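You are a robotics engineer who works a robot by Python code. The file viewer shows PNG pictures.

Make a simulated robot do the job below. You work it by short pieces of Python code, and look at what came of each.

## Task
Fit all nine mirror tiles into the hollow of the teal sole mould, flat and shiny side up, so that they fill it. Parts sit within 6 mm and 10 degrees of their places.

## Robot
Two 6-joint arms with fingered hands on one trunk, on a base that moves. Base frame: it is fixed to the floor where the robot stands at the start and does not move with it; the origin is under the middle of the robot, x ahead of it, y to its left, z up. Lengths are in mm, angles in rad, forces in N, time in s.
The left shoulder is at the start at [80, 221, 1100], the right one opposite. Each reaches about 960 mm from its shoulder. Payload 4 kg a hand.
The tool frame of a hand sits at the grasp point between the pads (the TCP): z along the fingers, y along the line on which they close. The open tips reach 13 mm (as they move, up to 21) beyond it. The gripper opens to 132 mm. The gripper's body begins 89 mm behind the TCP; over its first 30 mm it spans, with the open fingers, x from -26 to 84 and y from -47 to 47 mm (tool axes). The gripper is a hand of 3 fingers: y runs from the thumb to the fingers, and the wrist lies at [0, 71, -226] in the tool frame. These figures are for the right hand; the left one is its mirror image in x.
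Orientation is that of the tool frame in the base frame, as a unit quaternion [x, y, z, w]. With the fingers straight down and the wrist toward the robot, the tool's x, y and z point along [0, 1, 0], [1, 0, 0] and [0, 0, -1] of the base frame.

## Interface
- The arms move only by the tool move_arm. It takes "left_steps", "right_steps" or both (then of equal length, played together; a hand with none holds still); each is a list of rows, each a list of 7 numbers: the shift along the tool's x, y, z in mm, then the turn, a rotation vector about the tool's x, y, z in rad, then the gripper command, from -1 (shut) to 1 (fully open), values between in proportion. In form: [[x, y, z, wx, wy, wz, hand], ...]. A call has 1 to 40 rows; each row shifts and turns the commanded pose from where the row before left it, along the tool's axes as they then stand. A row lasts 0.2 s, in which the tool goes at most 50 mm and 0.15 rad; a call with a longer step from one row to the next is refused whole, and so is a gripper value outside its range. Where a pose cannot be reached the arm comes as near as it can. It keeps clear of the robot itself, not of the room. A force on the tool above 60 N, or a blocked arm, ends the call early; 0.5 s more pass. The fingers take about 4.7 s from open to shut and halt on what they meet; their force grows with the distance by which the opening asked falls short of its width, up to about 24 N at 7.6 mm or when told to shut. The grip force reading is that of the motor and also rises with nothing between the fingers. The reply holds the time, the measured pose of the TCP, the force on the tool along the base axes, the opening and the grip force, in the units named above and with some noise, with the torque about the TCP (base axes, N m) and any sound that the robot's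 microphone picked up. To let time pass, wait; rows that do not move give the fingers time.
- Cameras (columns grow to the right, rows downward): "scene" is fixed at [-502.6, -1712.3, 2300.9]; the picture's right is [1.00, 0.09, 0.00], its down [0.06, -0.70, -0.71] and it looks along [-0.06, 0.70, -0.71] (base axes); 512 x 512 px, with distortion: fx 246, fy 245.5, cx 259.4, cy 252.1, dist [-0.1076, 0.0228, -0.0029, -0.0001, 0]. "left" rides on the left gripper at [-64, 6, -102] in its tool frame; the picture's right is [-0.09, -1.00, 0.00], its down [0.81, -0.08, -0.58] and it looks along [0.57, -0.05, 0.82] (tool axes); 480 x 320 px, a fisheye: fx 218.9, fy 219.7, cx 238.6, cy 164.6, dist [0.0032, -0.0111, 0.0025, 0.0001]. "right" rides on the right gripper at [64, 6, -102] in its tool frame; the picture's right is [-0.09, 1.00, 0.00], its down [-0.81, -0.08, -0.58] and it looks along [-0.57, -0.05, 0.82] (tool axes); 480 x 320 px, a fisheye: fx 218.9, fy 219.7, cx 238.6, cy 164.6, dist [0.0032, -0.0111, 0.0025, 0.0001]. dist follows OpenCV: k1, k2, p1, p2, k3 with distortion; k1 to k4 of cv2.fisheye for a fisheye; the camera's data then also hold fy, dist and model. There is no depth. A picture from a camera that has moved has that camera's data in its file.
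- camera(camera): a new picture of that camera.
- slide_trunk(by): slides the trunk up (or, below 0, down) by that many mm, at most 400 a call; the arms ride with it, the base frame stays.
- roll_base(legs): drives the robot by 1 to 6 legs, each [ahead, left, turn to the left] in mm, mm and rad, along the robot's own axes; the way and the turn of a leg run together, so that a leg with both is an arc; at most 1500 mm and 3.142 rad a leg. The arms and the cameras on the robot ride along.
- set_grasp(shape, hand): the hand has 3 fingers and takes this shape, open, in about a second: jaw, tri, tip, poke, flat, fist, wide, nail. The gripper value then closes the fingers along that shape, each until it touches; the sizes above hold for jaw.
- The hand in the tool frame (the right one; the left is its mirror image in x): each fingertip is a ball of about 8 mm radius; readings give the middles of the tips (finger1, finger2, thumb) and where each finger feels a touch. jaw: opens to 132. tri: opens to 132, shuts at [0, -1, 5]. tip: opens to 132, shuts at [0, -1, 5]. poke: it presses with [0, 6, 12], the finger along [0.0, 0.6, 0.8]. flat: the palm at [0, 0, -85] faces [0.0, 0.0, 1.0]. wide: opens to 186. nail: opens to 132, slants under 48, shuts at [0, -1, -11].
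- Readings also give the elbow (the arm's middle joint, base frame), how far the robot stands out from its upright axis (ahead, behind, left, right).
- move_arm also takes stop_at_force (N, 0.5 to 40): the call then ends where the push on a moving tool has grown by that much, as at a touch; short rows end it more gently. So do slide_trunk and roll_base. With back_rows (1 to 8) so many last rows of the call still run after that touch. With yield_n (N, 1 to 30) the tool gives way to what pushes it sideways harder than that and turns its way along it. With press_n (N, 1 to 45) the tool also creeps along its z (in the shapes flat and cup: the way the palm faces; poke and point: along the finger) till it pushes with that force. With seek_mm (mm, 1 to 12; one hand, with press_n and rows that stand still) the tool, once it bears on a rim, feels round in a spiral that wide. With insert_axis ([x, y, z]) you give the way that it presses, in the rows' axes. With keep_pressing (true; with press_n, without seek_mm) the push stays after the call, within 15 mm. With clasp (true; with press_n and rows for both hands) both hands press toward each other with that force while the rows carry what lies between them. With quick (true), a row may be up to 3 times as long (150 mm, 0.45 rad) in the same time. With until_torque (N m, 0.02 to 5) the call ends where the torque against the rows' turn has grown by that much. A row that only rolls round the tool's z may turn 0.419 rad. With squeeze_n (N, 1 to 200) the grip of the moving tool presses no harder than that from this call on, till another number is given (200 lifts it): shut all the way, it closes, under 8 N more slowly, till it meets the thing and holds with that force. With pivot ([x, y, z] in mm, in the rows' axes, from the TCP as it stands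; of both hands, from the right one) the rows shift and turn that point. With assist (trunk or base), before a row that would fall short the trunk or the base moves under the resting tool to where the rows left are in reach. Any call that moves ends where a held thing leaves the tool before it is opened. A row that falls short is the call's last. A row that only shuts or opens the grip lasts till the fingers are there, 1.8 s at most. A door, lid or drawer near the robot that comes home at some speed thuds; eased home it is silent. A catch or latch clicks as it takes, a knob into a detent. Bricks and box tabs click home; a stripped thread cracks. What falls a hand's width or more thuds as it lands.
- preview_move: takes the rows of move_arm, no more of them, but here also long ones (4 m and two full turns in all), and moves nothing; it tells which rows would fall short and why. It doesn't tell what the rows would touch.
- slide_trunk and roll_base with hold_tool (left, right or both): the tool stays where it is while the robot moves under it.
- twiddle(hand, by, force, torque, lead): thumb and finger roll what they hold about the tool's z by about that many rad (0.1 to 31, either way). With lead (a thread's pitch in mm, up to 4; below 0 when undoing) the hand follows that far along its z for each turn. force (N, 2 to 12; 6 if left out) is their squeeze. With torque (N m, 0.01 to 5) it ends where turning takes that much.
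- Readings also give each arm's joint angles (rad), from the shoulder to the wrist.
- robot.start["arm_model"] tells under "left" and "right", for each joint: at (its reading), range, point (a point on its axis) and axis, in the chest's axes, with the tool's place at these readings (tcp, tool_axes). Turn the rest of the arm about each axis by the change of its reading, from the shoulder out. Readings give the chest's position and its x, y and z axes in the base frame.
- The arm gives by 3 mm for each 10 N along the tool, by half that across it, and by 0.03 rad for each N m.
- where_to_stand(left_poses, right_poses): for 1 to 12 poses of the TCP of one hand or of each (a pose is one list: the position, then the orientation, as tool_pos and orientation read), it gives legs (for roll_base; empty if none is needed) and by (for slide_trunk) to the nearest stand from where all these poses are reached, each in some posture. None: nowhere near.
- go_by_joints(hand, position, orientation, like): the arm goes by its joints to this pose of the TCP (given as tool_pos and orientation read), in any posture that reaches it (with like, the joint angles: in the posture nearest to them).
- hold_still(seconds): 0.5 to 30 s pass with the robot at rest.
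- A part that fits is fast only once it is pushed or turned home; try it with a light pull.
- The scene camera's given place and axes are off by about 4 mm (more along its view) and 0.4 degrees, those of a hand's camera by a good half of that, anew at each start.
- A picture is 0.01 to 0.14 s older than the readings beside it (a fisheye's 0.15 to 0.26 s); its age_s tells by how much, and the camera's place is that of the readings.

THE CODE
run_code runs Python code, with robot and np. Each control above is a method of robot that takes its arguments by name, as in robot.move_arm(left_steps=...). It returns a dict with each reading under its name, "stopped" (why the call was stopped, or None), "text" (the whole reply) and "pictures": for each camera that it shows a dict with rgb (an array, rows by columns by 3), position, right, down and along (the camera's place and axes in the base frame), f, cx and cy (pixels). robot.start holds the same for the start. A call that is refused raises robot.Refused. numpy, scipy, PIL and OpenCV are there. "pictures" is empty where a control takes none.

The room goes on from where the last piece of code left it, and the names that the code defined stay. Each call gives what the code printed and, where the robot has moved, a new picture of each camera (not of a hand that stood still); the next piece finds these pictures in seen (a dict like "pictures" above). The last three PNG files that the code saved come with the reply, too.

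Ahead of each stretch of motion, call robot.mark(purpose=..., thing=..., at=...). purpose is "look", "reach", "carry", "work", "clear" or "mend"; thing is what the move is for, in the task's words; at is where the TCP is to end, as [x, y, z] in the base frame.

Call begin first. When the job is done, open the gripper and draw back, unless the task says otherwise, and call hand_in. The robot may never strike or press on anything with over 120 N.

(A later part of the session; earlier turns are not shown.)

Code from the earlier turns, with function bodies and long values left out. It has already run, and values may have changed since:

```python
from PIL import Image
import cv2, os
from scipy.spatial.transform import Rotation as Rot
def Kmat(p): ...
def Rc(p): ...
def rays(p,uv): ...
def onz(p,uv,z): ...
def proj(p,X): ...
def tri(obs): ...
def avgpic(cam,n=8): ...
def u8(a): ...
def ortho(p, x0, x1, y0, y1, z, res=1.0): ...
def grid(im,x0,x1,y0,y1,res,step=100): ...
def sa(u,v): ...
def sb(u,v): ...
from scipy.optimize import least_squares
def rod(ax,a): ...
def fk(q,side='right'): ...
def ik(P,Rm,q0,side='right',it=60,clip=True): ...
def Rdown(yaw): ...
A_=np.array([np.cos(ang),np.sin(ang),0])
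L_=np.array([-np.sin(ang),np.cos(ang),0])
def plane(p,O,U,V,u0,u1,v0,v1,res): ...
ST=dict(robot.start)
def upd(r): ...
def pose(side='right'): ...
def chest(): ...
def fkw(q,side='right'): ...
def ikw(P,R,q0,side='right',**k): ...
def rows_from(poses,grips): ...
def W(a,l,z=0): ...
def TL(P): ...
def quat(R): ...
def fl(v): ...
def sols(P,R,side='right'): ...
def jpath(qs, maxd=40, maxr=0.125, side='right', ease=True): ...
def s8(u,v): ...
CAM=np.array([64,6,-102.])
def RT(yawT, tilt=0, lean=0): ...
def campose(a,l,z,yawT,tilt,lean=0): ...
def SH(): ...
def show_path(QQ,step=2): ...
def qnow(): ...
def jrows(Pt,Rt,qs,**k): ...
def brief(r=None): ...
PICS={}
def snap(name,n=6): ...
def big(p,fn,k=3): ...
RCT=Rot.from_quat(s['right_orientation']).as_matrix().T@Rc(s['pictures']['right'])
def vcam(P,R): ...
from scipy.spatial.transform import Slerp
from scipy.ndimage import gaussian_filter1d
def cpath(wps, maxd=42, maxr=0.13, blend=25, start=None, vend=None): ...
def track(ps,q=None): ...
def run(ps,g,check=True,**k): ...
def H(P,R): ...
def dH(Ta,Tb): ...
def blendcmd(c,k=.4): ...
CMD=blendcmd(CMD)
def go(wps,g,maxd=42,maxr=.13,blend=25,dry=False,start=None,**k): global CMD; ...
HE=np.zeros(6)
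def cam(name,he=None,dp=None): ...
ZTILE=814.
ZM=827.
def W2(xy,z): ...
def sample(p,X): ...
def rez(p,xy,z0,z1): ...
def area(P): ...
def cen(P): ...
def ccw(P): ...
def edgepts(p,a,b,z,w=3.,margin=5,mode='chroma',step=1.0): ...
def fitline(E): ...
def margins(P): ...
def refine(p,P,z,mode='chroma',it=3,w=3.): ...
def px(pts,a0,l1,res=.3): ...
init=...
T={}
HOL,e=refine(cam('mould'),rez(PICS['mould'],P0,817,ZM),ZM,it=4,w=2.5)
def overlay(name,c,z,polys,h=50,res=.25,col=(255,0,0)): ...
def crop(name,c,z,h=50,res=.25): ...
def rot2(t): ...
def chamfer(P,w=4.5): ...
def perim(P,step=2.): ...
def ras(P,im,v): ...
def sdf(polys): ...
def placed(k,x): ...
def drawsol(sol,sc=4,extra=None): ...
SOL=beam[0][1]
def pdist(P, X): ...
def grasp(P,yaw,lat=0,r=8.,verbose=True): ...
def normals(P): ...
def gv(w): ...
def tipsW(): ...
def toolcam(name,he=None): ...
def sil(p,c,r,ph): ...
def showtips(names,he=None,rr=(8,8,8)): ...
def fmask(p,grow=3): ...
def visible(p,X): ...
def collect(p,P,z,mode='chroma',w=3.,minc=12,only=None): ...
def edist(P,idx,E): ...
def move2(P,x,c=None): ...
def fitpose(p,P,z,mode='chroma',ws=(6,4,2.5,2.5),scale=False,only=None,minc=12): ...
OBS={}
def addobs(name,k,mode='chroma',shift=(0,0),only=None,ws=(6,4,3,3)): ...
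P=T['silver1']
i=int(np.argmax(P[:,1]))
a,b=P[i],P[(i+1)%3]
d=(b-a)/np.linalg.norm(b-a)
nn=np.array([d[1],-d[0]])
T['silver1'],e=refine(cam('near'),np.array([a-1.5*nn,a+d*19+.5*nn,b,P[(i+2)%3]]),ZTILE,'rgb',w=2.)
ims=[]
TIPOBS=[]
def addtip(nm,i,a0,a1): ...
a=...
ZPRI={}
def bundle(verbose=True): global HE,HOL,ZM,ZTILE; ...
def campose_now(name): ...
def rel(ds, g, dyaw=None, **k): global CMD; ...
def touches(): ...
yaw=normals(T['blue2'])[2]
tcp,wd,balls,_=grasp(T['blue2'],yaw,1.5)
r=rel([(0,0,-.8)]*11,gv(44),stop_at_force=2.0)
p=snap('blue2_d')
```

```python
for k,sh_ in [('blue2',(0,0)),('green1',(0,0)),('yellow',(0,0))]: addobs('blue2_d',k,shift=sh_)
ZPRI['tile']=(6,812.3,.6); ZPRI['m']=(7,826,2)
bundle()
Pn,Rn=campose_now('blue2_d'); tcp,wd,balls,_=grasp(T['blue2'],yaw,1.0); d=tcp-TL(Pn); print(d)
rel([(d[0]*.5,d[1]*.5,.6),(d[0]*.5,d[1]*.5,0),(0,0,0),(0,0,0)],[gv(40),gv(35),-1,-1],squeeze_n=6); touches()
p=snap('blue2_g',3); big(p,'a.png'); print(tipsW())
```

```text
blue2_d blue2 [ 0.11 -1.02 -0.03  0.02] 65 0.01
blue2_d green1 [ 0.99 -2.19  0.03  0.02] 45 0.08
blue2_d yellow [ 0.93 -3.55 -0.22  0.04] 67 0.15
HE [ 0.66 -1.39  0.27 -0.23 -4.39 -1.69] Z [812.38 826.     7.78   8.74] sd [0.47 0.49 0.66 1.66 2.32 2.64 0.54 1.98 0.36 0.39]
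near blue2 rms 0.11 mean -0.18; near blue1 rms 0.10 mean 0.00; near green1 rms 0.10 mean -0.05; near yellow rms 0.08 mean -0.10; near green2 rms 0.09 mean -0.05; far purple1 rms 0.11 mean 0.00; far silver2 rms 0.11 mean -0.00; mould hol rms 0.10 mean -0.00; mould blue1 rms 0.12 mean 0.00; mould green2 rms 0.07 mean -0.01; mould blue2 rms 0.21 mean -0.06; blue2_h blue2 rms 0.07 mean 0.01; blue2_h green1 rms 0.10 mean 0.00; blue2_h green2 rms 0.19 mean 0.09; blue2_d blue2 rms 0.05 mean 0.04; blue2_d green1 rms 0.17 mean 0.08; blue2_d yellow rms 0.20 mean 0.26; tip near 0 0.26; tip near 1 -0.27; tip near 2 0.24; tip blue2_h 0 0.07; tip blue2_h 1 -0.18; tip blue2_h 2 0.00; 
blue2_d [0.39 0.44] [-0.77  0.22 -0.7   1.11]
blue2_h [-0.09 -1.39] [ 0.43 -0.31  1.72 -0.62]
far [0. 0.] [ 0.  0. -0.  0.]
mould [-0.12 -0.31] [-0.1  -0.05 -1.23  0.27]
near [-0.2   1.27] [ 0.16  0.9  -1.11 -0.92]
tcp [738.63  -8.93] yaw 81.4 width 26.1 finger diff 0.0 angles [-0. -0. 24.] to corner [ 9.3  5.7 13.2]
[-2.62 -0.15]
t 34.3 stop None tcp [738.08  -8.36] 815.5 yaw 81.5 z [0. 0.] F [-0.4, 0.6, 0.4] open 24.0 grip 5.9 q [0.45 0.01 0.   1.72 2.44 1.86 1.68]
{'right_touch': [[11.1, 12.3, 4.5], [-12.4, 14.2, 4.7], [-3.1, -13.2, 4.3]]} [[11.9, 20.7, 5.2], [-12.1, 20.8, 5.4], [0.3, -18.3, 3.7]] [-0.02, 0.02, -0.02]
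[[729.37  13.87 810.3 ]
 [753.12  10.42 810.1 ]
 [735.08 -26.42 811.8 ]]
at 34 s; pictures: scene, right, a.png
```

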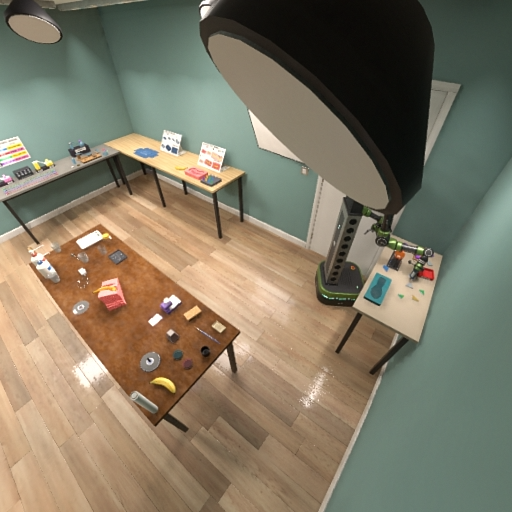

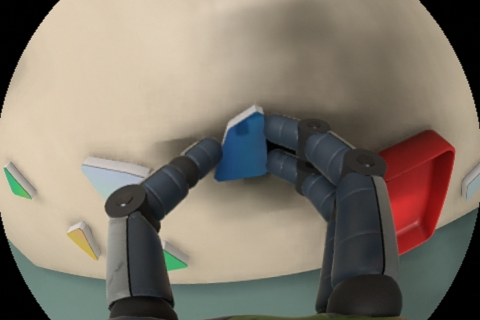

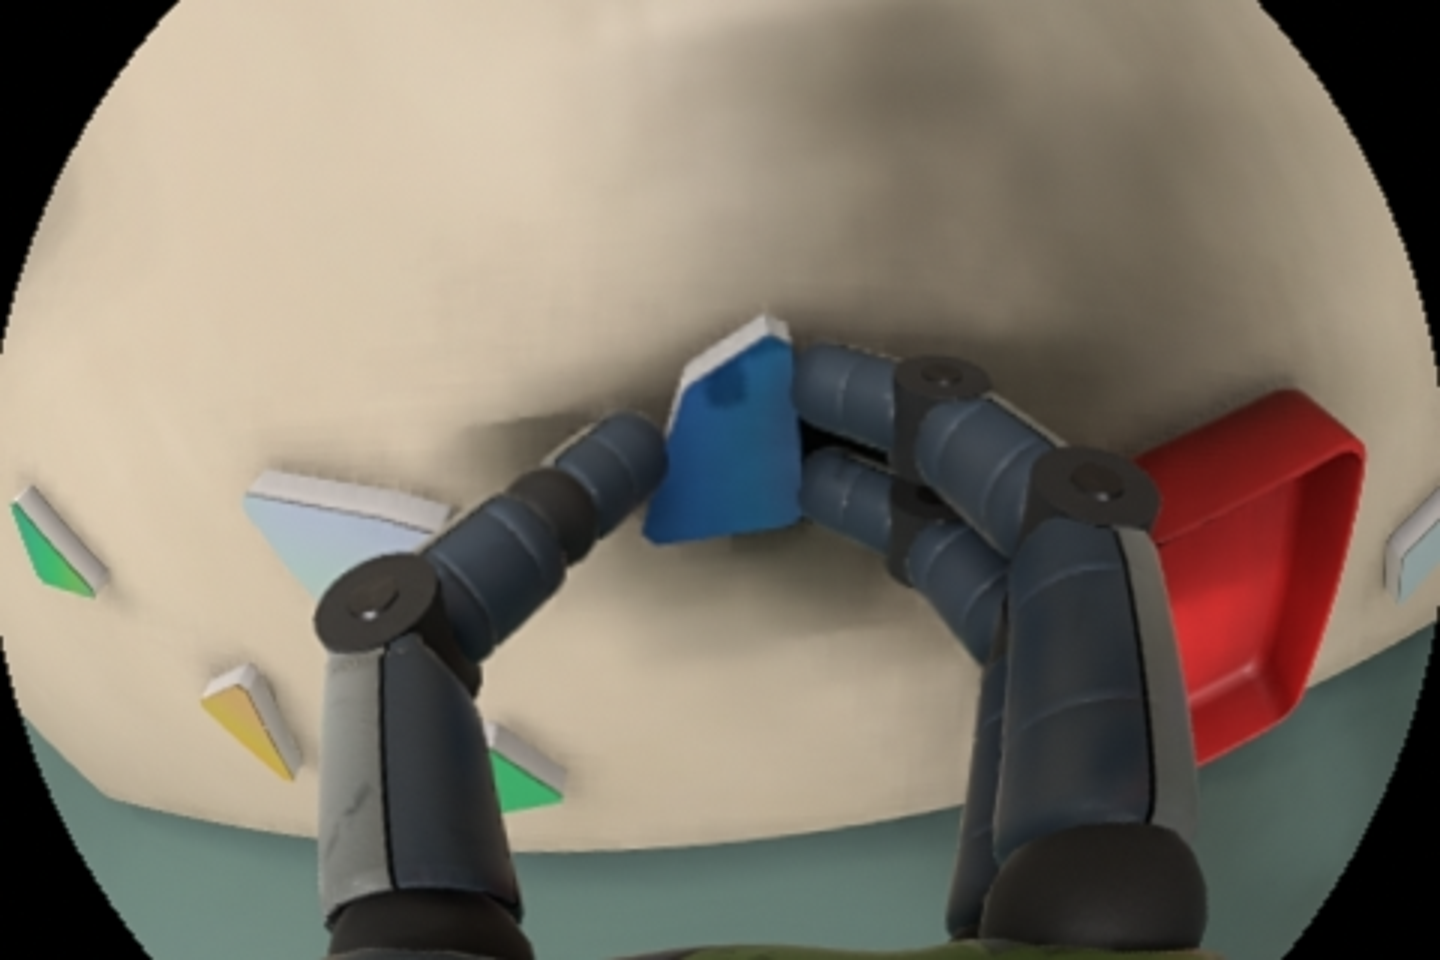

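```python
def inset(P,d):
    n=len(P); e=np.roll(P,-1,0)-P; e/=np.linalg.norm(e,axis=1)[:,None]; N=np.c_[e[:,1],-e[:,0]]; c=(N*P).sum(1)-d
    return np.array([np.linalg.solve([N[i-1],N[i]],[c[i-1],c[i]]) for i in range(n)])
T['silver1'],e=refine(cam('near'),T['silver1']+[0,2],ZTILE,'rgb',w=2.5,it=4); T['silver1']=inset(T['silver1'],.3); print(normals(T['silver1']))
Ph=inset(HOL[[12,13,14,0,1]],.7); T['purple2']=(Ph-cen(Ph))@rot2(np.radians(-26.3)).T+cen(T['purple2'])+[-1,0]
SOL['silver1'][2]=np.radians(-157.5); SOL['purple2'][:2]=cen(Ph)
def placed(k,x): return (T[k]-cen(T[k]))@rot2(x[2]).T+x[:2]
def pairs_of(polys,tol=4.5):
    out=[]; ks=list(polys)
    for k in ks:
        P=polys[k]; nk=normals(P)
        for m in ['hol']+ks[ks.index(k)+1:]:
            Q=HOL if m=='hol' else polys[m]; nm=normals(Q)+(0 if m=='hol' else 180)
            for i in range(len(P)):
                for j in range(len(Q)):
                    if abs((nk[i]-nm[j]+180)%360-180)>8: continue
                    ts=np.linspace(.08,.92,12); X=P[i]+ts[:,None]*(P[(i+1)%len(P)]-P[i]); d=Q[(j+1)%len(Q)]-Q[j]; u=(X-Q[j])@d/(d@d)
                    ok=(u>.03)&(u<.97)&(np.abs(edist(Q,np.full(12,j),X))<tol)
                    if ok.sum()>=4: out.append((k,i,m,j,ts[ok][[0,-1]]))
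    return out
def gaps(polys,pairs):
    out=[]
    for k,i,m,j,ts in pairs:
        P=polys[k]; X=P[i]+ts[:,None]*(P[(i+1)%len(P)]-P[i]); out.append(-edist(HOL,np.full(2,j),X) if m=='hol' else edist(polys[m],np.full(2,j),X))
    return np.array(out)
PAIRS=pairs_of({k:placed(k,SOL[k]) for k in SOL})
def layout(verbose=True):
    ks=list(SOL); wall=np.array([p[2]=='hol' for p in PAIRS])[:,None]
    f=lambda x:gaps({k:placed(k,x[2+3*i:5+3*i]) for i,k in enumerate(ks)},PAIRS)
    r=least_squares(lambda x:(f(x)-np.where(wall,x[0],x[1])).ravel(),np.r_[1,1,np.concatenate([SOL[k] for k in ks])],loss='soft_l1',f_scale=.3)
    for i,k in enumerate(ks): SOL[k]=r.x[2+3*i:5+3*i].copy()
    print('gaps',r.x[:2],'rms',r.fun.std())
    if verbose:
        for p_,g in zip(PAIRS,f(r.x)): print(p_[:4],g)
        for k in ks: print(k,SOL[k][:2],np.degrees(SOL[k][2]).round(1))
layout(); Image.fromarray(drawsol(SOL)).save('a.png')
def yawof(R): return np.degrees(np.arctan2(R[:,1]@L_,R[:,1]@A_))
def inhand(name,k,mode='chroma'):
    Q,x,O,e=fitpose(cam(name),T[k],ZTILE,mode); P,R=campose_now(name); print('in hand: moved',x,len(O),round(e,2))
    return (W2(Q,ZTILE)-P)@R,Q
PICS['blue2_g']['dp']=PICS['blue2_d']['dp'].copy()
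HELD,Q=inhand('blue2_g','blue2'); print(HELD)
def rigid(Pa,Pb):
    ca,cb=Pa.mean(0),Pb.mean(0); a,b=Pa-ca,Pb-cb; th=np.arctan2((a[:,0]*b[:,1]-a[:,1]*b[:,0]).sum(),(a*b).sum()); return th,cb-rot2(th)@ca
def tool_for(held,target):
    Pa=TL(held@RT(0).T); th,t=rigid(Pa,target); return t,np.degrees(th)
tp,yp=tool_for(HELD,placed('blue2',SOL['blue2'])); print(tp,yp)
for q in sols(W(*tp,855),RT(yp)): print(q)
```

```text
[141.29 156.06 -84.54  35.87]
gaps [0.66 0.48] rms 0.1818223487814506
('purple2', 0, 'hol', 12) [0.56 0.83]
('purple2', 1, 'hol', 13) [0.48 0.84]
('purple2', 2, 'hol', 14) [0.57 0.78]
('purple2', 3, 'hol', 0) [0.48 0.96]
('purple2', 4, 'silver1', 2) [1.1  0.13]
('silver1', 0, 'hol', 10) [1.25 0.33]
('silver1', 1, 'hol', 11) [0.8  0.53]
('silver1', 3, 'blue1', 0) [0.6  0.39]
('blue1', 1, 'hol', 1) [0.62 0.79]
('blue1', 3, 'hol', 10) [0.83 0.57]
('blue1', 2, 'yellow', 2) [0.63 0.34]
('yellow', 0, 'hol', 2) [0.7  0.65]
('yellow', 1, 'green2', 0) [0.43 0.51]
('yellow', 1, 'silver2', 3) [0.7  0.31]
('green2', 2, 'hol', 9) [0.74 0.58]
('green2', 1, 'purple1', 2) [0.37 0.57]
('silver2', 0, 'hol', 3) [0.64 0.42]
('silver2', 2, 'purple1', 3) [0.32 0.41]
('silver2', 1, 'green1', 2) [0.5  0.43]
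('purple1', 1, 'hol', 8) [0.54 0.59]
('purple1', 0, 'blue2', 1) [0.41 0.6 ]
('blue2', 0, 'hol', 7) [0.71 0.68]
('blue2', 3, 'hol', 6) [0.53 0.85]
('blue2', 2, 'green1', 1) [0.49 0.53]
('green1', 0, 'hol', 5) [0.49 0.7 ]
('green1', 3, 'hol', 4) [0.72 0.76]
purple2 [ 541.67 -192.82] 27.2
silver1 [ 555.4  -222.34] -157.4
blue1 [ 542.48 -255.73] -177.1
yellow [ 530.72 -294.96] -113.7
green2 [ 559.88 -303.57] 149.3
silver2 [ 525.56 -345.43] -21.7
purple1 [ 561.7  -337.52] 40.5
blue2 [ 565.53 -380.55] 101.6
green1 [ 537.37 -383.68] -11.4
in hand: moved [1.   2.   2.98] 36 0.01
[[ 13.74  -6.14   2.33]
 [-21.26 -19.89   2.34]
 [-17.8   15.04   2.36]
 [ 25.08  12.94   2.34]]
[ 566.44 -382.54] -179.82639274665024
[ 1.82  0.11  0.    1.71 -2.48  1.57 -1.17]
[ 1.82  0.11  0.    1.71  0.66 -1.57  1.97]
at 34 s; pictures: a.png
```

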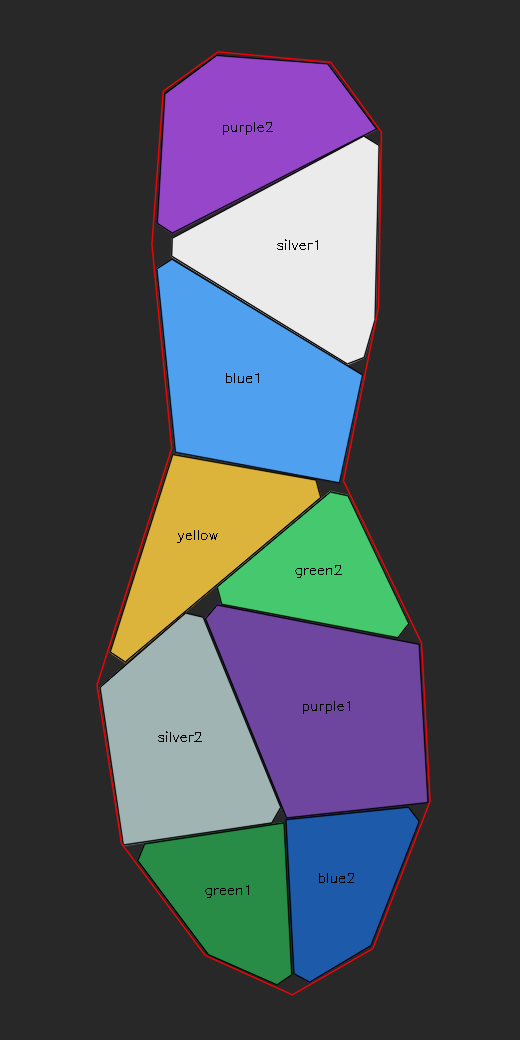

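```python
Image.fromarray(overlay('blue2_g',cen(Q),ZTILE,[Q,T['blue2']],h=40,res=.1)).save('a.png')
def near_q(P,R,q): 
    q,e=ikw(P,R,q); assert e<1,('ik',e,q); return q
P0,R0c=CMD
qa=near_q(P0+[0,0,40],R0c,qnow()); qc=[q for q in sols(W(*tp,848),RT(yp)) if q[5]<0][0]; qb=near_q(W(*tp,875),RT(yp),qc)
ps,QQ=jrows(W(*tp,848),RT(yp),[qa,qb,qc]); show_path(QQ)
print([round(np.degrees(np.arccos(-r_[2,2]))) for p_,r_ in ps])
print(len(ps),robot.preview_move(right_steps=rows_from(ps,[-1]*99))['text'])
```

```text
tcp [737.  -8.] 815 elb [405.  22.] 1026 wr [747.  63.] 1041 [0.45 0.01 0.   1.72 2.44 1.86 1.68]
tcp [738.  -9.] 855 elb [411.  22.] 1026 wr [749.  61.] 1081 [0.45 0.02 0.   1.82 2.41 1.94 1.59]
tcp [785. -71.] 871 elb [414.  19.] 1027 wr [753.  28.] 1083 [0.54 0.03 0.   1.82 2.3  1.73 1.62]
tcp [ 824. -135.] 898 elb [416.  14.] 1027 wr [755.  -6.] 1084 [0.62 0.03 0.   1.81 2.19 1.49 1.64]
tcp [ 855. -198.] 937 elb [418.   9.] 1027 wr [753. -44.] 1085 [0.72 0.04 0.   1.81 2.07 1.25 1.67]
tcp [ 876. -255.] 984 elb [420.   3.] 1028 wr [747. -85.] 1087 [0.83 0.05 0.   1.8  1.93 0.97 1.7 ]
tcp [ 889. -299.] 1029 elb [421.  -4.] 1028 wr [ 736. -128.] 1088 [0.94 0.06 0.   1.8  1.79 0.68 1.74]
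tcp [ 893. -330.] 1060 elb [421. -12.] 1029 wr [ 719. -172.] 1090 [1.06 0.07 0.   1.79 1.64 0.37 1.77]
tcp [ 889. -350.] 1069 elb [420. -20.] 1029 wr [ 697. -215.] 1091 [1.18 0.07 0.   1.79 1.48 0.06 1.81]
tcp [ 874. -365.] 1054 elb [417. -29.] 1030 wr [ 669. -255.] 1093 [ 1.3   0.08  0.    1.78  1.33 -0.25  1.84]
tcp [ 842. -379.] 1018 elb [414. -37.] 1031 wr [ 637. -290.] 1095 [ 1.41  0.09  0.    1.78  1.18 -0.55  1.88]
tcp [ 793. -391.] 974 elb [409. -44.] 1031 wr [ 603. -321.] 1096 [ 1.52  0.1   0.    1.77  1.04 -0.84  1.91]
tcp [ 728. -398.] 931 elb [404. -51.] 1032 wr [ 569. -346.] 1098 [ 1.63  0.11  0.    1.77  0.91 -1.11  1.94]
tcp [ 655. -396.] 898 elb [398. -56.] 1032 wr [ 535. -365.] 1099 [ 1.72  0.11  0.    1.76  0.79 -1.35  1.97]
tcp [ 579. -385.] 877 elb [393. -61.] 1033 wr [ 501. -381.] 1100 [ 1.81  0.12  0.    1.76  0.68 -1.58  2.  ]
tcp [ 566. -383.] 848 elb [390. -58.] 1032 wr [ 496. -383.] 1074 [ 1.82  0.11  0.    1.69  0.66 -1.56  1.96]
tcp [ 566. -383.] 848 elb [390. -58.] 1032 wr [ 496. -383.] 1074 [ 1.82  0.11  0.    1.69  0.66 -1.56  1.96]
code29:8: RuntimeWarning: invalid value encountered in arccos
  print([round(np.degrees(np.arccos(-r_[2,2]))) for p_,r_ in ps])
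Traceback (most recent call last):
  File "code29", line 8, in <module>
    print([round(np.degrees(np.arccos(-r_[2,2]))) for p_,r_ in ps])
           ~~~~~^^^^^^^^^^^^^^^^^^^^^^^^^^^^^^^^^
ValueError: cannot convert float NaN to integer
at 34 s; pictures: a.png
```

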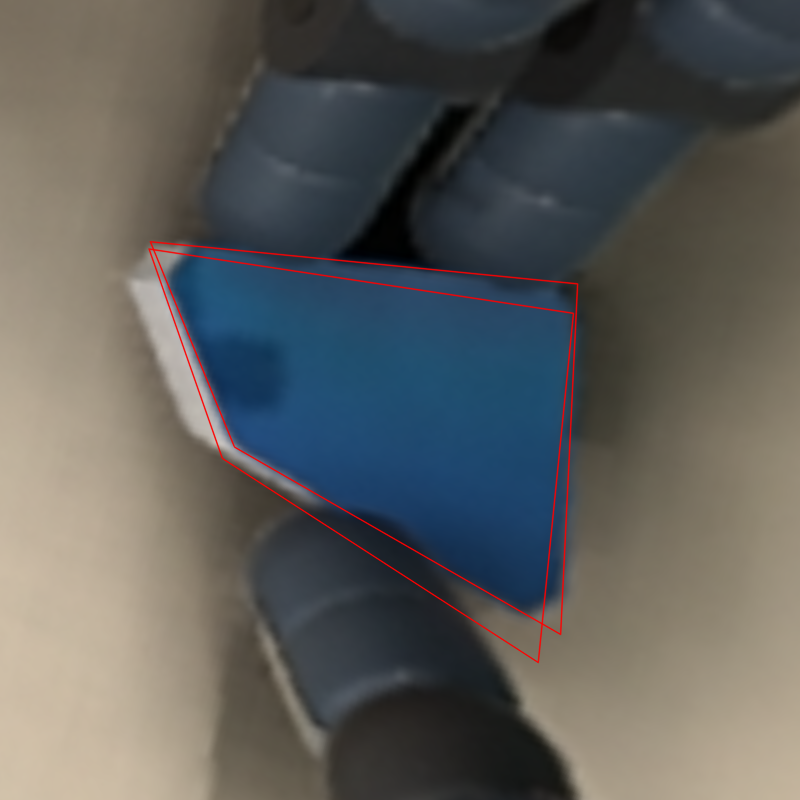

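```python
def ik3(P,q):
    c,C=chest(); Pc=C.T@(P-c); q=q.copy()
    for it in range(30):
        p_,R_,pts,axs=fk(q); e=Pc-p_
        if np.linalg.norm(e)<.05: break
        J=np.array([np.cross(axs[i],p_-pts[i]) for i in (0,1,3)]).T; dq=np.linalg.solve(J.T@J+100*np.eye(3),J.T@e); q[[0,1,3]]+=dq*min(1,.3/np.abs(dq).max())
    return q
def swing(qa,qb,bulge,n=14):
    Pa,Pb=fkw(qa)[0],fkw(qb)[0]
    return [ik3(Pa+(Pb-Pa)*t+np.sin(np.pi*t)*W(*bulge),qa+(qb-qa)*t) for t in np.linspace(0,1,n+1)]
def jrows(Pt,Rt,qs,start=None,**k):
    ps,QQ=jpath([qnow()]+list(qs),**k)
    p0,R0_=start or CMD; n=len(ps)-1
    d0=p0-ps[0][0]; d1=Pt-ps[-1][0]
    r0=Rot.from_matrix(R0_@ps[0][1].T).as_rotvec(); r1=Rot.from_matrix(Rt@ps[-1][1].T).as_rotvec()
    return [(p+d0*(1-i/n)+d1*i/n,Rot.from_rotvec(r0*(1-i/n)+r1*i/n).as_matrix()@Rot.from_matrix(R).as_matrix()) for i,(p,R) in enumerate(ps)],QQ
def tilts(ps): return [int(np.degrees(np.arccos(np.clip(-r_[2,2],-1,1)))) for p_,r_ in ps]
def prev(ps): return robot.preview_move(right_steps=rows_from(ps,[-1]*99)[:40])['text'].split('\n')[0]
Pt=W(tp[0]-1,tp[1]+1,847)
ps,QQ=jrows(Pt,RT(yp),swing(qa,qb,(110,-75,70))+[qc],maxr=.135); show_path(QQ)
print(tilts(ps),len(ps),prev(ps))
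```

```text
tcp [737.  -8.] 815 elb [405.  22.] 1026 wr [747.  63.] 1041 [0.45 0.01 0.   1.72 2.44 1.86 1.68]
tcp [738.  -9.] 855 elb [411.  22.] 1026 wr [749.  61.] 1080 [0.45 0.02 0.   1.82 2.41 1.94 1.59]
tcp [750. -49.] 871 elb [370.  18.] 1024 wr [708.  49.] 1082 [ 0.47 -0.09  0.    1.94  2.3   1.71  1.62]
tcp [762. -96.] 890 elb [333.  16.] 1025 wr [674.  29.] 1070 [ 0.52 -0.19  0.    2.    2.16  1.43  1.65]
tcp [ 773. -151.] 909 elb [307.  22.] 1028 wr [649.  -5.] 1048 [ 0.64 -0.26  0.    2.    1.99  1.1   1.69]
tcp [ 776. -206.] 925 elb [294.  37.] 1031 wr [626. -53.] 1026 [ 0.83 -0.3   0.    1.97  1.8   0.71  1.73]
tcp [ 769. -255.] 935 elb [298.  54.] 1032 wr [ 600. -110.] 1014 [ 1.06 -0.31  0.    1.94  1.61  0.32  1.78]
tcp [ 748. -295.] 935 elb [312.  66.] 1031 wr [ 567. -165.] 1015 [ 1.3  -0.29  0.    1.93  1.41 -0.08  1.82]
tcp [ 716. -326.] 929 elb [333.  64.] 1028 wr [ 532. -217.] 1031 [ 1.52 -0.25  0.    1.94  1.22 -0.48  1.87]
tcp [ 672. -349.] 915 elb [353.  45.] 1025 wr [ 502. -264.] 1055 [ 1.68 -0.18  0.    1.95  1.03 -0.85  1.91]
tcp [ 630. -365.] 898 elb [368.  11.] 1024 wr [ 490. -306.] 1079 [ 1.77 -0.08  0.    1.92  0.87 -1.18  1.95]
tcp [ 591. -376.] 882 elb [382. -32.] 1027 wr [ 490. -351.] 1094 [ 1.81  0.04  0.    1.84  0.74 -1.45  1.98]
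tcp [ 567. -383.] 860 elb [391. -60.] 1032 wr [ 496. -383.] 1085 [ 1.82  0.12  0.    1.72  0.66 -1.58  1.98]
tcp [ 566. -383.] 848 elb [390. -58.] 1032 wr [ 496. -383.] 1074 [ 1.82  0.11  0.    1.69  0.66 -1.56  1.96]
[0, 0, 0, 6, 13, 20, 27, 33, 39, 45, 49, 52, 53, 54, 53, 50, 47, 42, 36, 30, 23, 16, 9, 2, 0, 0] 26 every row is in reach
at 34 s; pictures: scene
```

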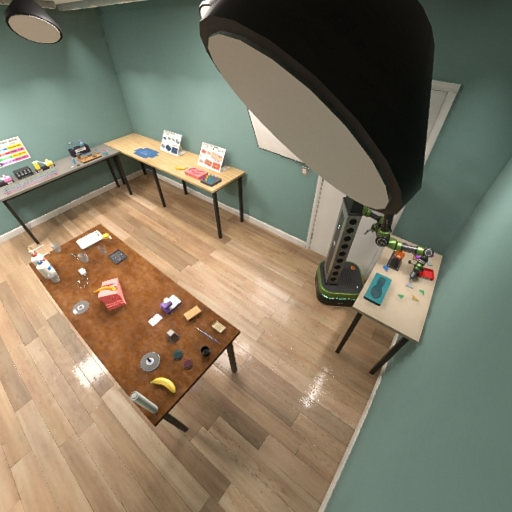

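```python
def resample(ps,maxd=40,maxr=.135,d0=8,d1=6):
    # gentle start and end: step lengths grow from d0 and shrink to d1
    Pp=np.array([p for p,r in ps]); RR=Rot.from_matrix([r for p,r in ps])
    c=np.r_[0,np.cumsum(np.maximum(np.linalg.norm(np.diff(Pp,axis=0),axis=1)/maxd,(RR[:-1].inv()*RR[1:]).magnitude()/maxr)+1e-9)]
    for n in range(2,80):
        i=np.arange(n); w=np.minimum(1,np.minimum(d0/maxd*1.9**np.minimum(i,9),d1/maxd*1.9**np.minimum(i[::-1],9)))
        if w.sum()>=c[-1]: break
    s_=np.clip(np.r_[0,np.cumsum(w)]/w.sum()*c[-1],0,c[-1]); Rs=Slerp(c,RR)(s_).as_matrix()
    return [(np.array([np.interp(u,c,Pp[:,i]) for i in range(3)]),r) for u,r in zip(s_,Rs)]
def runp(ps,g,**k):
    global CMD
    r=run(ps,g,**k); print('  dev',dH(H(*pose()),H(*ps[-1]))); CMD=pose() if r['stopped'] else blendcmd(ps[-1]); return r
ps,QQ=jrows(Pt,RT(yp),swing(qa,qb,(115,-78,85))+[qc],maxd=8,maxr=.03); ps=resample(ps)
print(len(ps),prev(ps))
robot.mark(purpose='carry',thing='small blue mirror tile',at=fl(W(*tp,839)))
runp(ps,-1); touches()
p=snap('blue2_p'); big(p,'a.png')
def heldW(name,held=None):
    P,R=campose_now(name); X=P+(HELD if held is None else held)@R.T; return TL(X),X[:,2].mean()
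Q,zt=heldW('blue2_p'); print(zt)
Image.fromarray(np.hstack([overlay('blue2_p',(555,-360),ZM,[HOL],h=70,res=.2),overlay('blue2_p',(555,-360),zt,[Q],h=70,res=.2)])).save('b.png')
```

```text
28 every row is in reach
t 40.2 stop None tcp [ 565.37 -383.02] 843.9 yaw 180.0 z [0.2 0.1] F [0.2, 0.0, -0.7] open 24.0 grip 5.3 q [ 1.83  0.1   0.    1.69  0.66 -1.55  1.95]
  dev (array([-0.07, -1.48, -3.1 ]), array([ 2.54, -3.68, -3.07]))
{'right_touch': [[10.6, 12.9, 4.7], [-11.9, 14.6, 4.4], [-2.5, -12.5, 4.2]]} [[11.9, 20.7, 5.2], [-12.0, 21.0, 5.6], [0.3, -18.3, 3.7]] [-0.04, 0.02, 0.04]
841.5560588728689
at 40 s; pictures: scene, right, a.png, b.png
```

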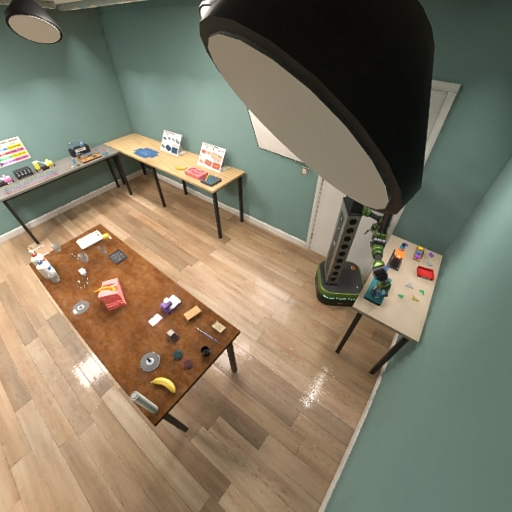

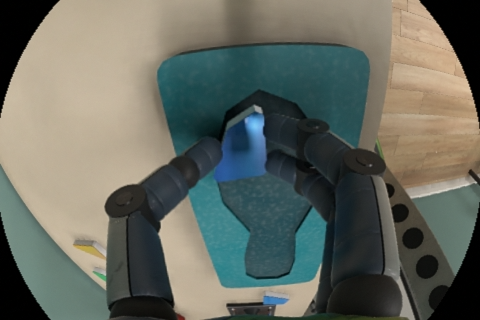

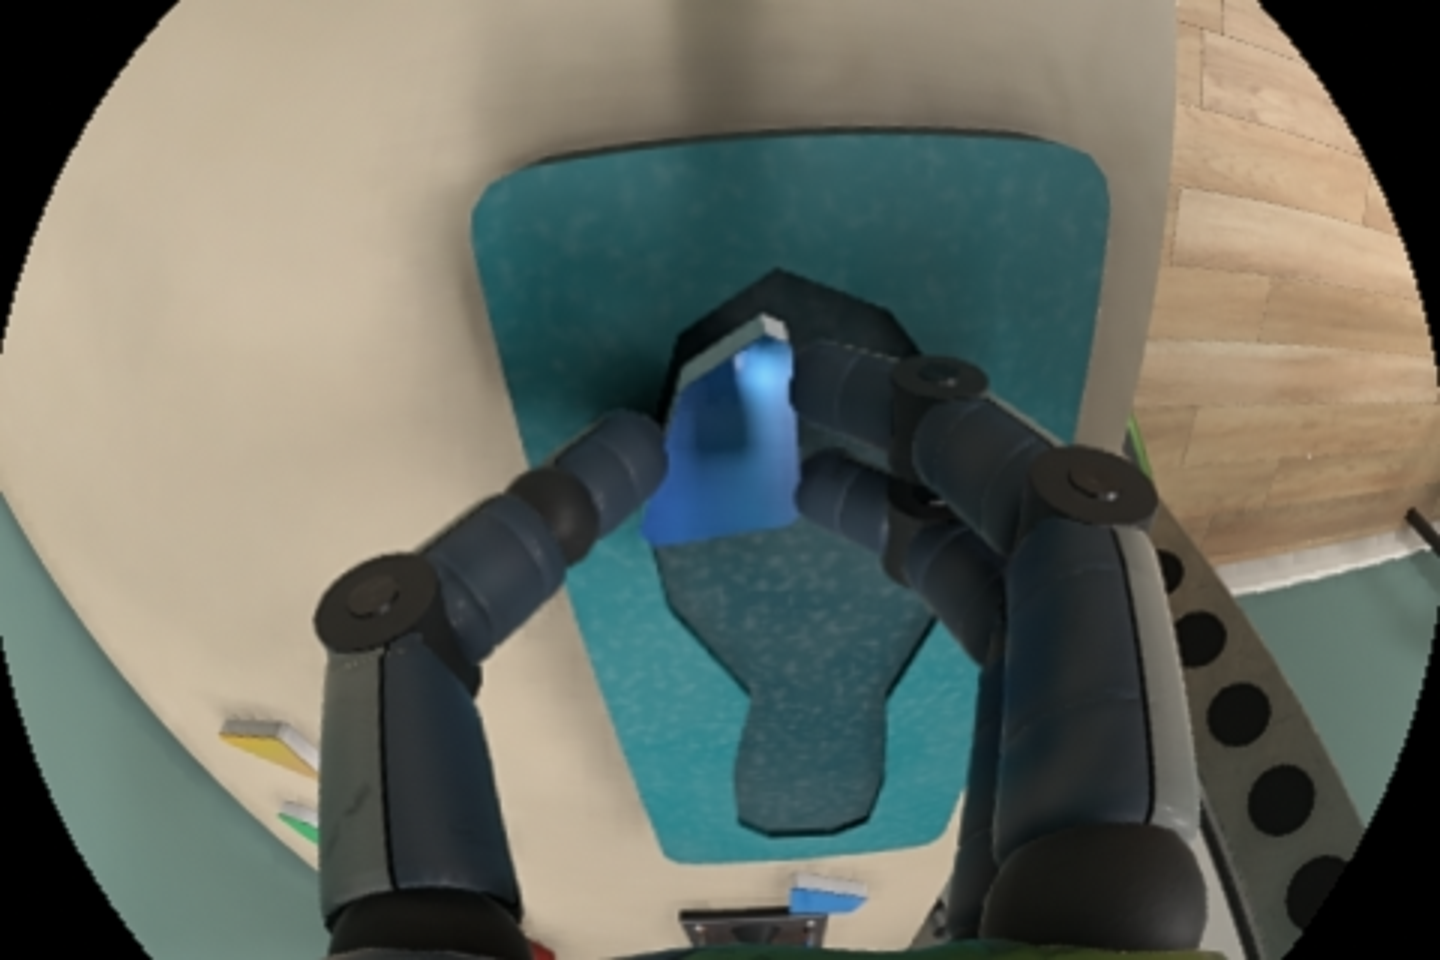

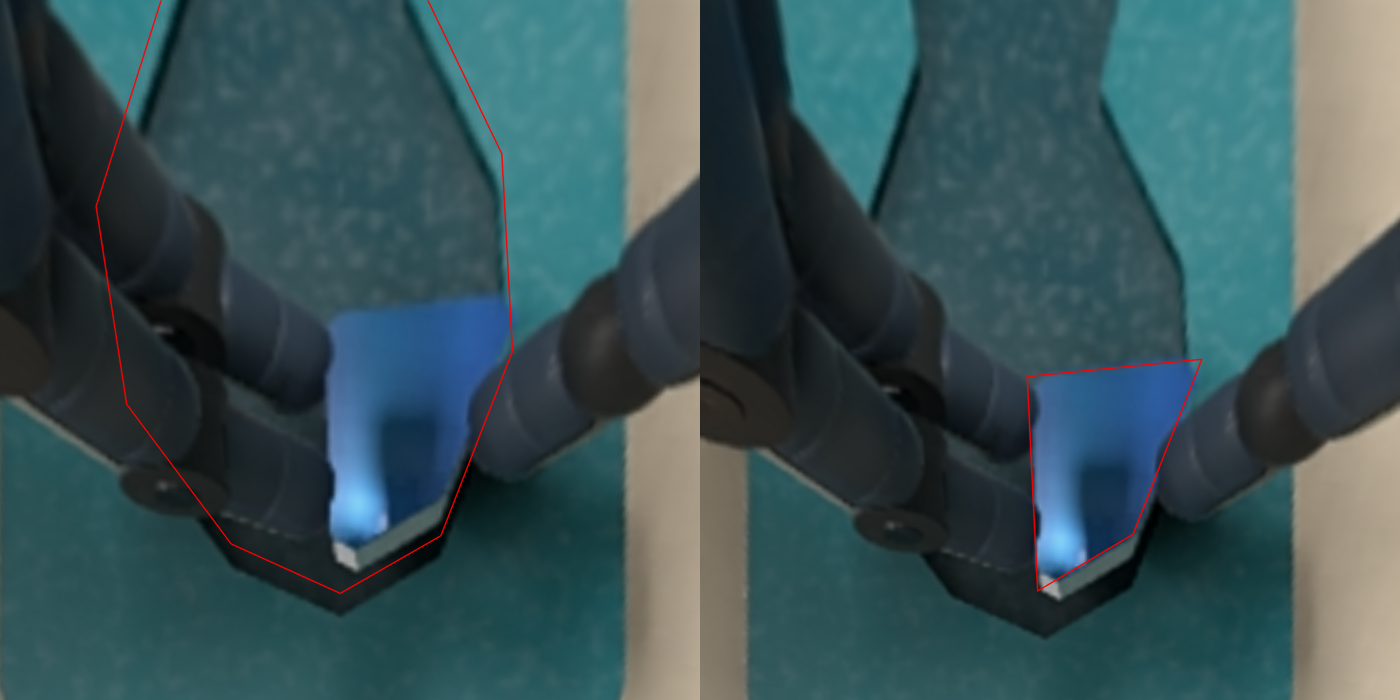

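```python
OUT=ccw(rez(PICS['mould'],px([(59,24),(511,25),(510,1030),(59,1030)],460,-130),817,ZM))
def maskout(name,polys):
    p=PICS[name]; m=fmask(p); c=cam(name)
    for P,z0,z1 in polys:
        P=inset(chamfer(P),-1.5); uv=proj(c,np.vstack([W2(perim(P),z0),W2(perim(P),z1)]))
        cv2.fillConvexPoly(m,cv2.convexHull(uv.round().astype(np.int32)),0)
    p['mask']=m
def geo(k): return (HOL,ZM) if k=='hol' else (OUT,ZM) if k=='out' else (T[k],ZTILE)
def margins(P):
    out=[]
    for i in range(len(P)):
        u=P[i-1]-P[i];v=P[(i+1)%len(P)]-P[i]; an=np.arccos(u@v/np.linalg.norm(u)/np.linalg.norm(v)); out.append(14 if np.linalg.norm(u)>100 else 2.5+3/np.tan(an/2))
    return out
def addobs(name,k,mode='chroma',shift=(0,0),only=None,ws=(6,4,3,3),minc=9,tol=1.2):
    p=cam(name); P,z=geo(k)
    Q,x,O,e=fitpose(p,P+np.array(shift),z,mode,ws=ws,scale=True,only=only,minc=minc)
    ok=np.abs(edist(Q,O[:,0].astype(int),O[:,1:]))<tol; O=O[ok]
    if k=='out': O=O[::3]
    OBS[name,k]=(O[:,0].astype(int),proj(p,W2(O[:,1:],z))); print(name,k,x,len(O),round(e,2)); return Q
BIAS=np.zeros(3)
def bundle(verbose=True):
    global HE,ZTILE,ZM,HOL,OUT,BIAS
    names=sorted({n for n,k in OBS}); keys=sorted({k for n,k in OBS}); polys={k:geo(k)[0] for k in keys}; N0=13
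    x0=np.r_[HE,ZTILE,ZM,7.7,8.5,BIAS,np.concatenate([PICS[n].get('dp',np.zeros(6)) for n in names]),np.concatenate([polys[k].ravel() for k in keys])]
    idc=dict(PICS['far'],position=np.zeros(3),right=[1,0,0],down=[0,1,0],along=[0,0,1]); D={o:rays(idc,v[1]) for o,v in OBS.items()}; DT_=[rays(idc,uv) for nm,i,uv in TIPOBS]
    def unpack(x):
        j=N0+6*len(names); pl={}
        for k in keys: m=polys[k].size; pl[k]=x[j:j+m].reshape(-1,2); j+=m
        return {n:x[N0+6*i:N0+6+6*i] for i,n in enumerate(names)},pl
    def f(x,rep=False):
        dp,pl=unpack(x); r=[x[:3]/2.3,x[3:6]/4.2,(x[8:10]-8)/.7,x[10:13]/.25]; cams={}
        for k_,(i_,v_,s_) in ZPRI.items(): r.append([(x[i_]-v_)/s_])
        for n in names:
            r+=[dp[n][:3]/1.0,dp[n][3:]/2.5]; c=cam(n,x[:6],dp[n]); cams[n]=(c['position'],Rc(c))
        for k in keys: r.append((pl[k]-polys[k]).ravel()/30)
        for (n,k),(idx,uv) in OBS.items():
            o,M=cams[n]; d=D[n,k]@M.T; t=((x[7] if k in('hol','out') else x[6])-o[2])/d[:,2]
            pxs=t/219/np.sqrt(-d[:,2]); e=edist(pl[k],idx,TL(o+d*t[:,None]))-pxs*x[11 if k=='hol' else 12 if k=='out' else 10]
            r.append(e/(pxs*.6))
            if rep: print(n,k,'%.2f/%.2f'%(e.std(),e.mean()),end='; ')
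        Mh=Rot.from_rotvec(x[3:6]/1000).as_matrix()@RCT
        for (nm,i,uv),d in zip(TIPOBS,DT_):
            e=np.linalg.norm(np.cross(d@Mh.T,np.array(PICS[nm]['tips'][i])-CAM-x[:3]),axis=1)-x[9 if i==2 else 8]; r.append(e/1.6)
        return np.concatenate(r)
    res=least_squares(f,x0,loss='soft_l1',f_scale=1.5,max_nfev=14,x_scale='jac'); x=res.x; dp,pl=unpack(x)
    HE=x[:6].copy(); ZTILE,ZM=x[6:8]; BIAS=x[10:13].copy()
    for n in names: PICS[n]['dp']=dp[n].copy()
    for k in keys:
        if k=='hol': HOL=pl[k].copy()
        elif k=='out': OUT=pl[k].copy()
        else: T[k]=pl[k].copy()
    sd=np.sqrt(np.diag(np.linalg.pinv(res.jac.T@res.jac)))
    print('HE',HE,'Z',x[6:13],'sd',sd[:13])
    if verbose:
        f(x,True); print()
        for n in names: print(n,TL(dp[n][:3]),dp[n][2:])
addobs('mould','out')
maskout('blue2_p',[(Q,zt,zt-10)])
addobs('blue2_p','hol',shift=(-.5,-5)); addobs('blue2_p','out',shift=(-.5,-5),tol=2)
ZPRI['m']=(7,826,5)
bundle(False)
for k in('hol','out'): addobs('blue2_p',k,ws=(3,3),tol=1.5)
addobs('blue2_p','blue1',ws=(8,6,6),tol=2)
bundle(); layout(False); print(OUT)
def showobs(name,k=3):
    im=cv2.resize(u8(PICS[name]['rgb']*1.3),None,fx=k,fy=k,interpolation=cv2.INTER_CUBIC)
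    for (n,kk),(idx,uv) in OBS.items():
        if n==name:
            for u in (uv+.5)*k-.5: cv2.circle(im,(int(round(u[0])),int(round(u[1]))),1,(255,0,0),-1)
    return im
Image.fromarray(showobs('blue2_p')).save('a.png')
Q,zt=heldW('blue2_p')
Image.fromarray(np.hstack([overlay('blue2_p',(555,-360),ZM,[HOL],h=70,res=.2),overlay('blue2_p',cen(Q),zt,[Q],h=35,res=.1)])).save('b.png')
```

```text
mould out [ 1.45 -2.01  0.07 -0.  ] 140 0.1
blue2_p hol [ 0.67 -1.93 -0.21 -0.02] 217 0.1
blue2_p out [ 1.97 -4.57 -0.08 -0.03] 114 0.1
HE [ 0.63 -1.57  0.03 -0.2  -4.05 -2.26] Z [812.32 823.98   7.81   8.59  -0.03   0.07  -0.25] sd [0.44 0.49 0.65 1.56 1.77 2.57 0.54 1.96 0.36 0.38 0.09 0.13 0.18]
blue2_p hol [ 0.02  0.16 -0.02  0.  ] 229 0.1
blue2_p out [-0.07 -0.34  0.02 -0.  ] 118 0.1
blue2_p blue1 [0. 0. 0. 0.] 0 0.0
HE [ 0.72 -1.42  0.08 -0.72 -4.05 -1.45] Z [812.34 820.93   7.75   8.74  -0.04   0.06  -0.28] sd [0.43 0.49 0.65 1.55 1.76 2.48 0.54 1.7  0.36 0.39 0.09 0.13 0.18]
near blue2 0.11/-0.17; near blue1 0.10/-0.00; near green1 0.09/-0.05; near yellow 0.08/-0.11; near green2 0.09/-0.04; far purple1 0.11/0.00; far silver2 0.11/-0.00; mould hol 0.13/-0.00; mould blue1 0.13/0.01; mould green2 0.07/-0.01; mould blue2 0.22/-0.01; blue2_h blue2 0.07/0.01; blue2_h green1 0.10/0.01; blue2_h green2 0.19/0.10; blue2_d blue2 0.05/0.03; blue2_d green1 0.17/0.09; blue2_d yellow 0.20/0.27; mould out 0.11/0.01; blue2_p hol 0.24/0.01; blue2_p out 0.25/-0.05; numpy/_core/_methods.py:222: RuntimeWarning: Degrees of freedom <= 0 for slice
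  ret = _var(a, axis=axis, dtype=dtype, out=out, ddof=ddof,
numpy/_core/_methods.py:180: RuntimeWarning: invalid value encountered in divide
  arrmean = um.true_divide(arrmean, div, out=arrmean,
numpy/_core/_methods.py:214: RuntimeWarning: invalid value encountered in scalar divide
  ret = ret.dtype.type(ret / rcount)
code32:41: RuntimeWarning: Mean of empty slice.
  if rep: print(n,k,'%.2f/%.2f'%(e.std(),e.mean()),end='; ')
numpy/_core/_methods.py:144: RuntimeWarning: invalid value encountered in scalar divide
  ret = ret.dtype.type(ret / rcount)
blue2_p blue1 nan/nan; 
blue2_d [0.41 0.4 ] [-0.83  0.37 -0.44  0.83]
blue2_h [-0.04 -1.47] [ 0.38 -0.07  1.74 -1.  ]
blue2_p [ 0.2  -0.09] [1.07 0.02 0.27 2.24]
far [0. 0.] [ 0.  0. -0.  0.]
mould [-0.36 -0.17] [-0.37 -0.48 -1.27 -0.57]
near [-0.23  1.25] [-0.09  0.6  -1.37 -1.44]
gaps [1.26 1.17] rms 0.20992182273055612
[[ 480.57 -437.79]
 [ 612.93 -437.64]
 [ 613.24 -142.65]
 [ 480.54 -142.55]]
at 40 s; pictures: a.png, b.png
```

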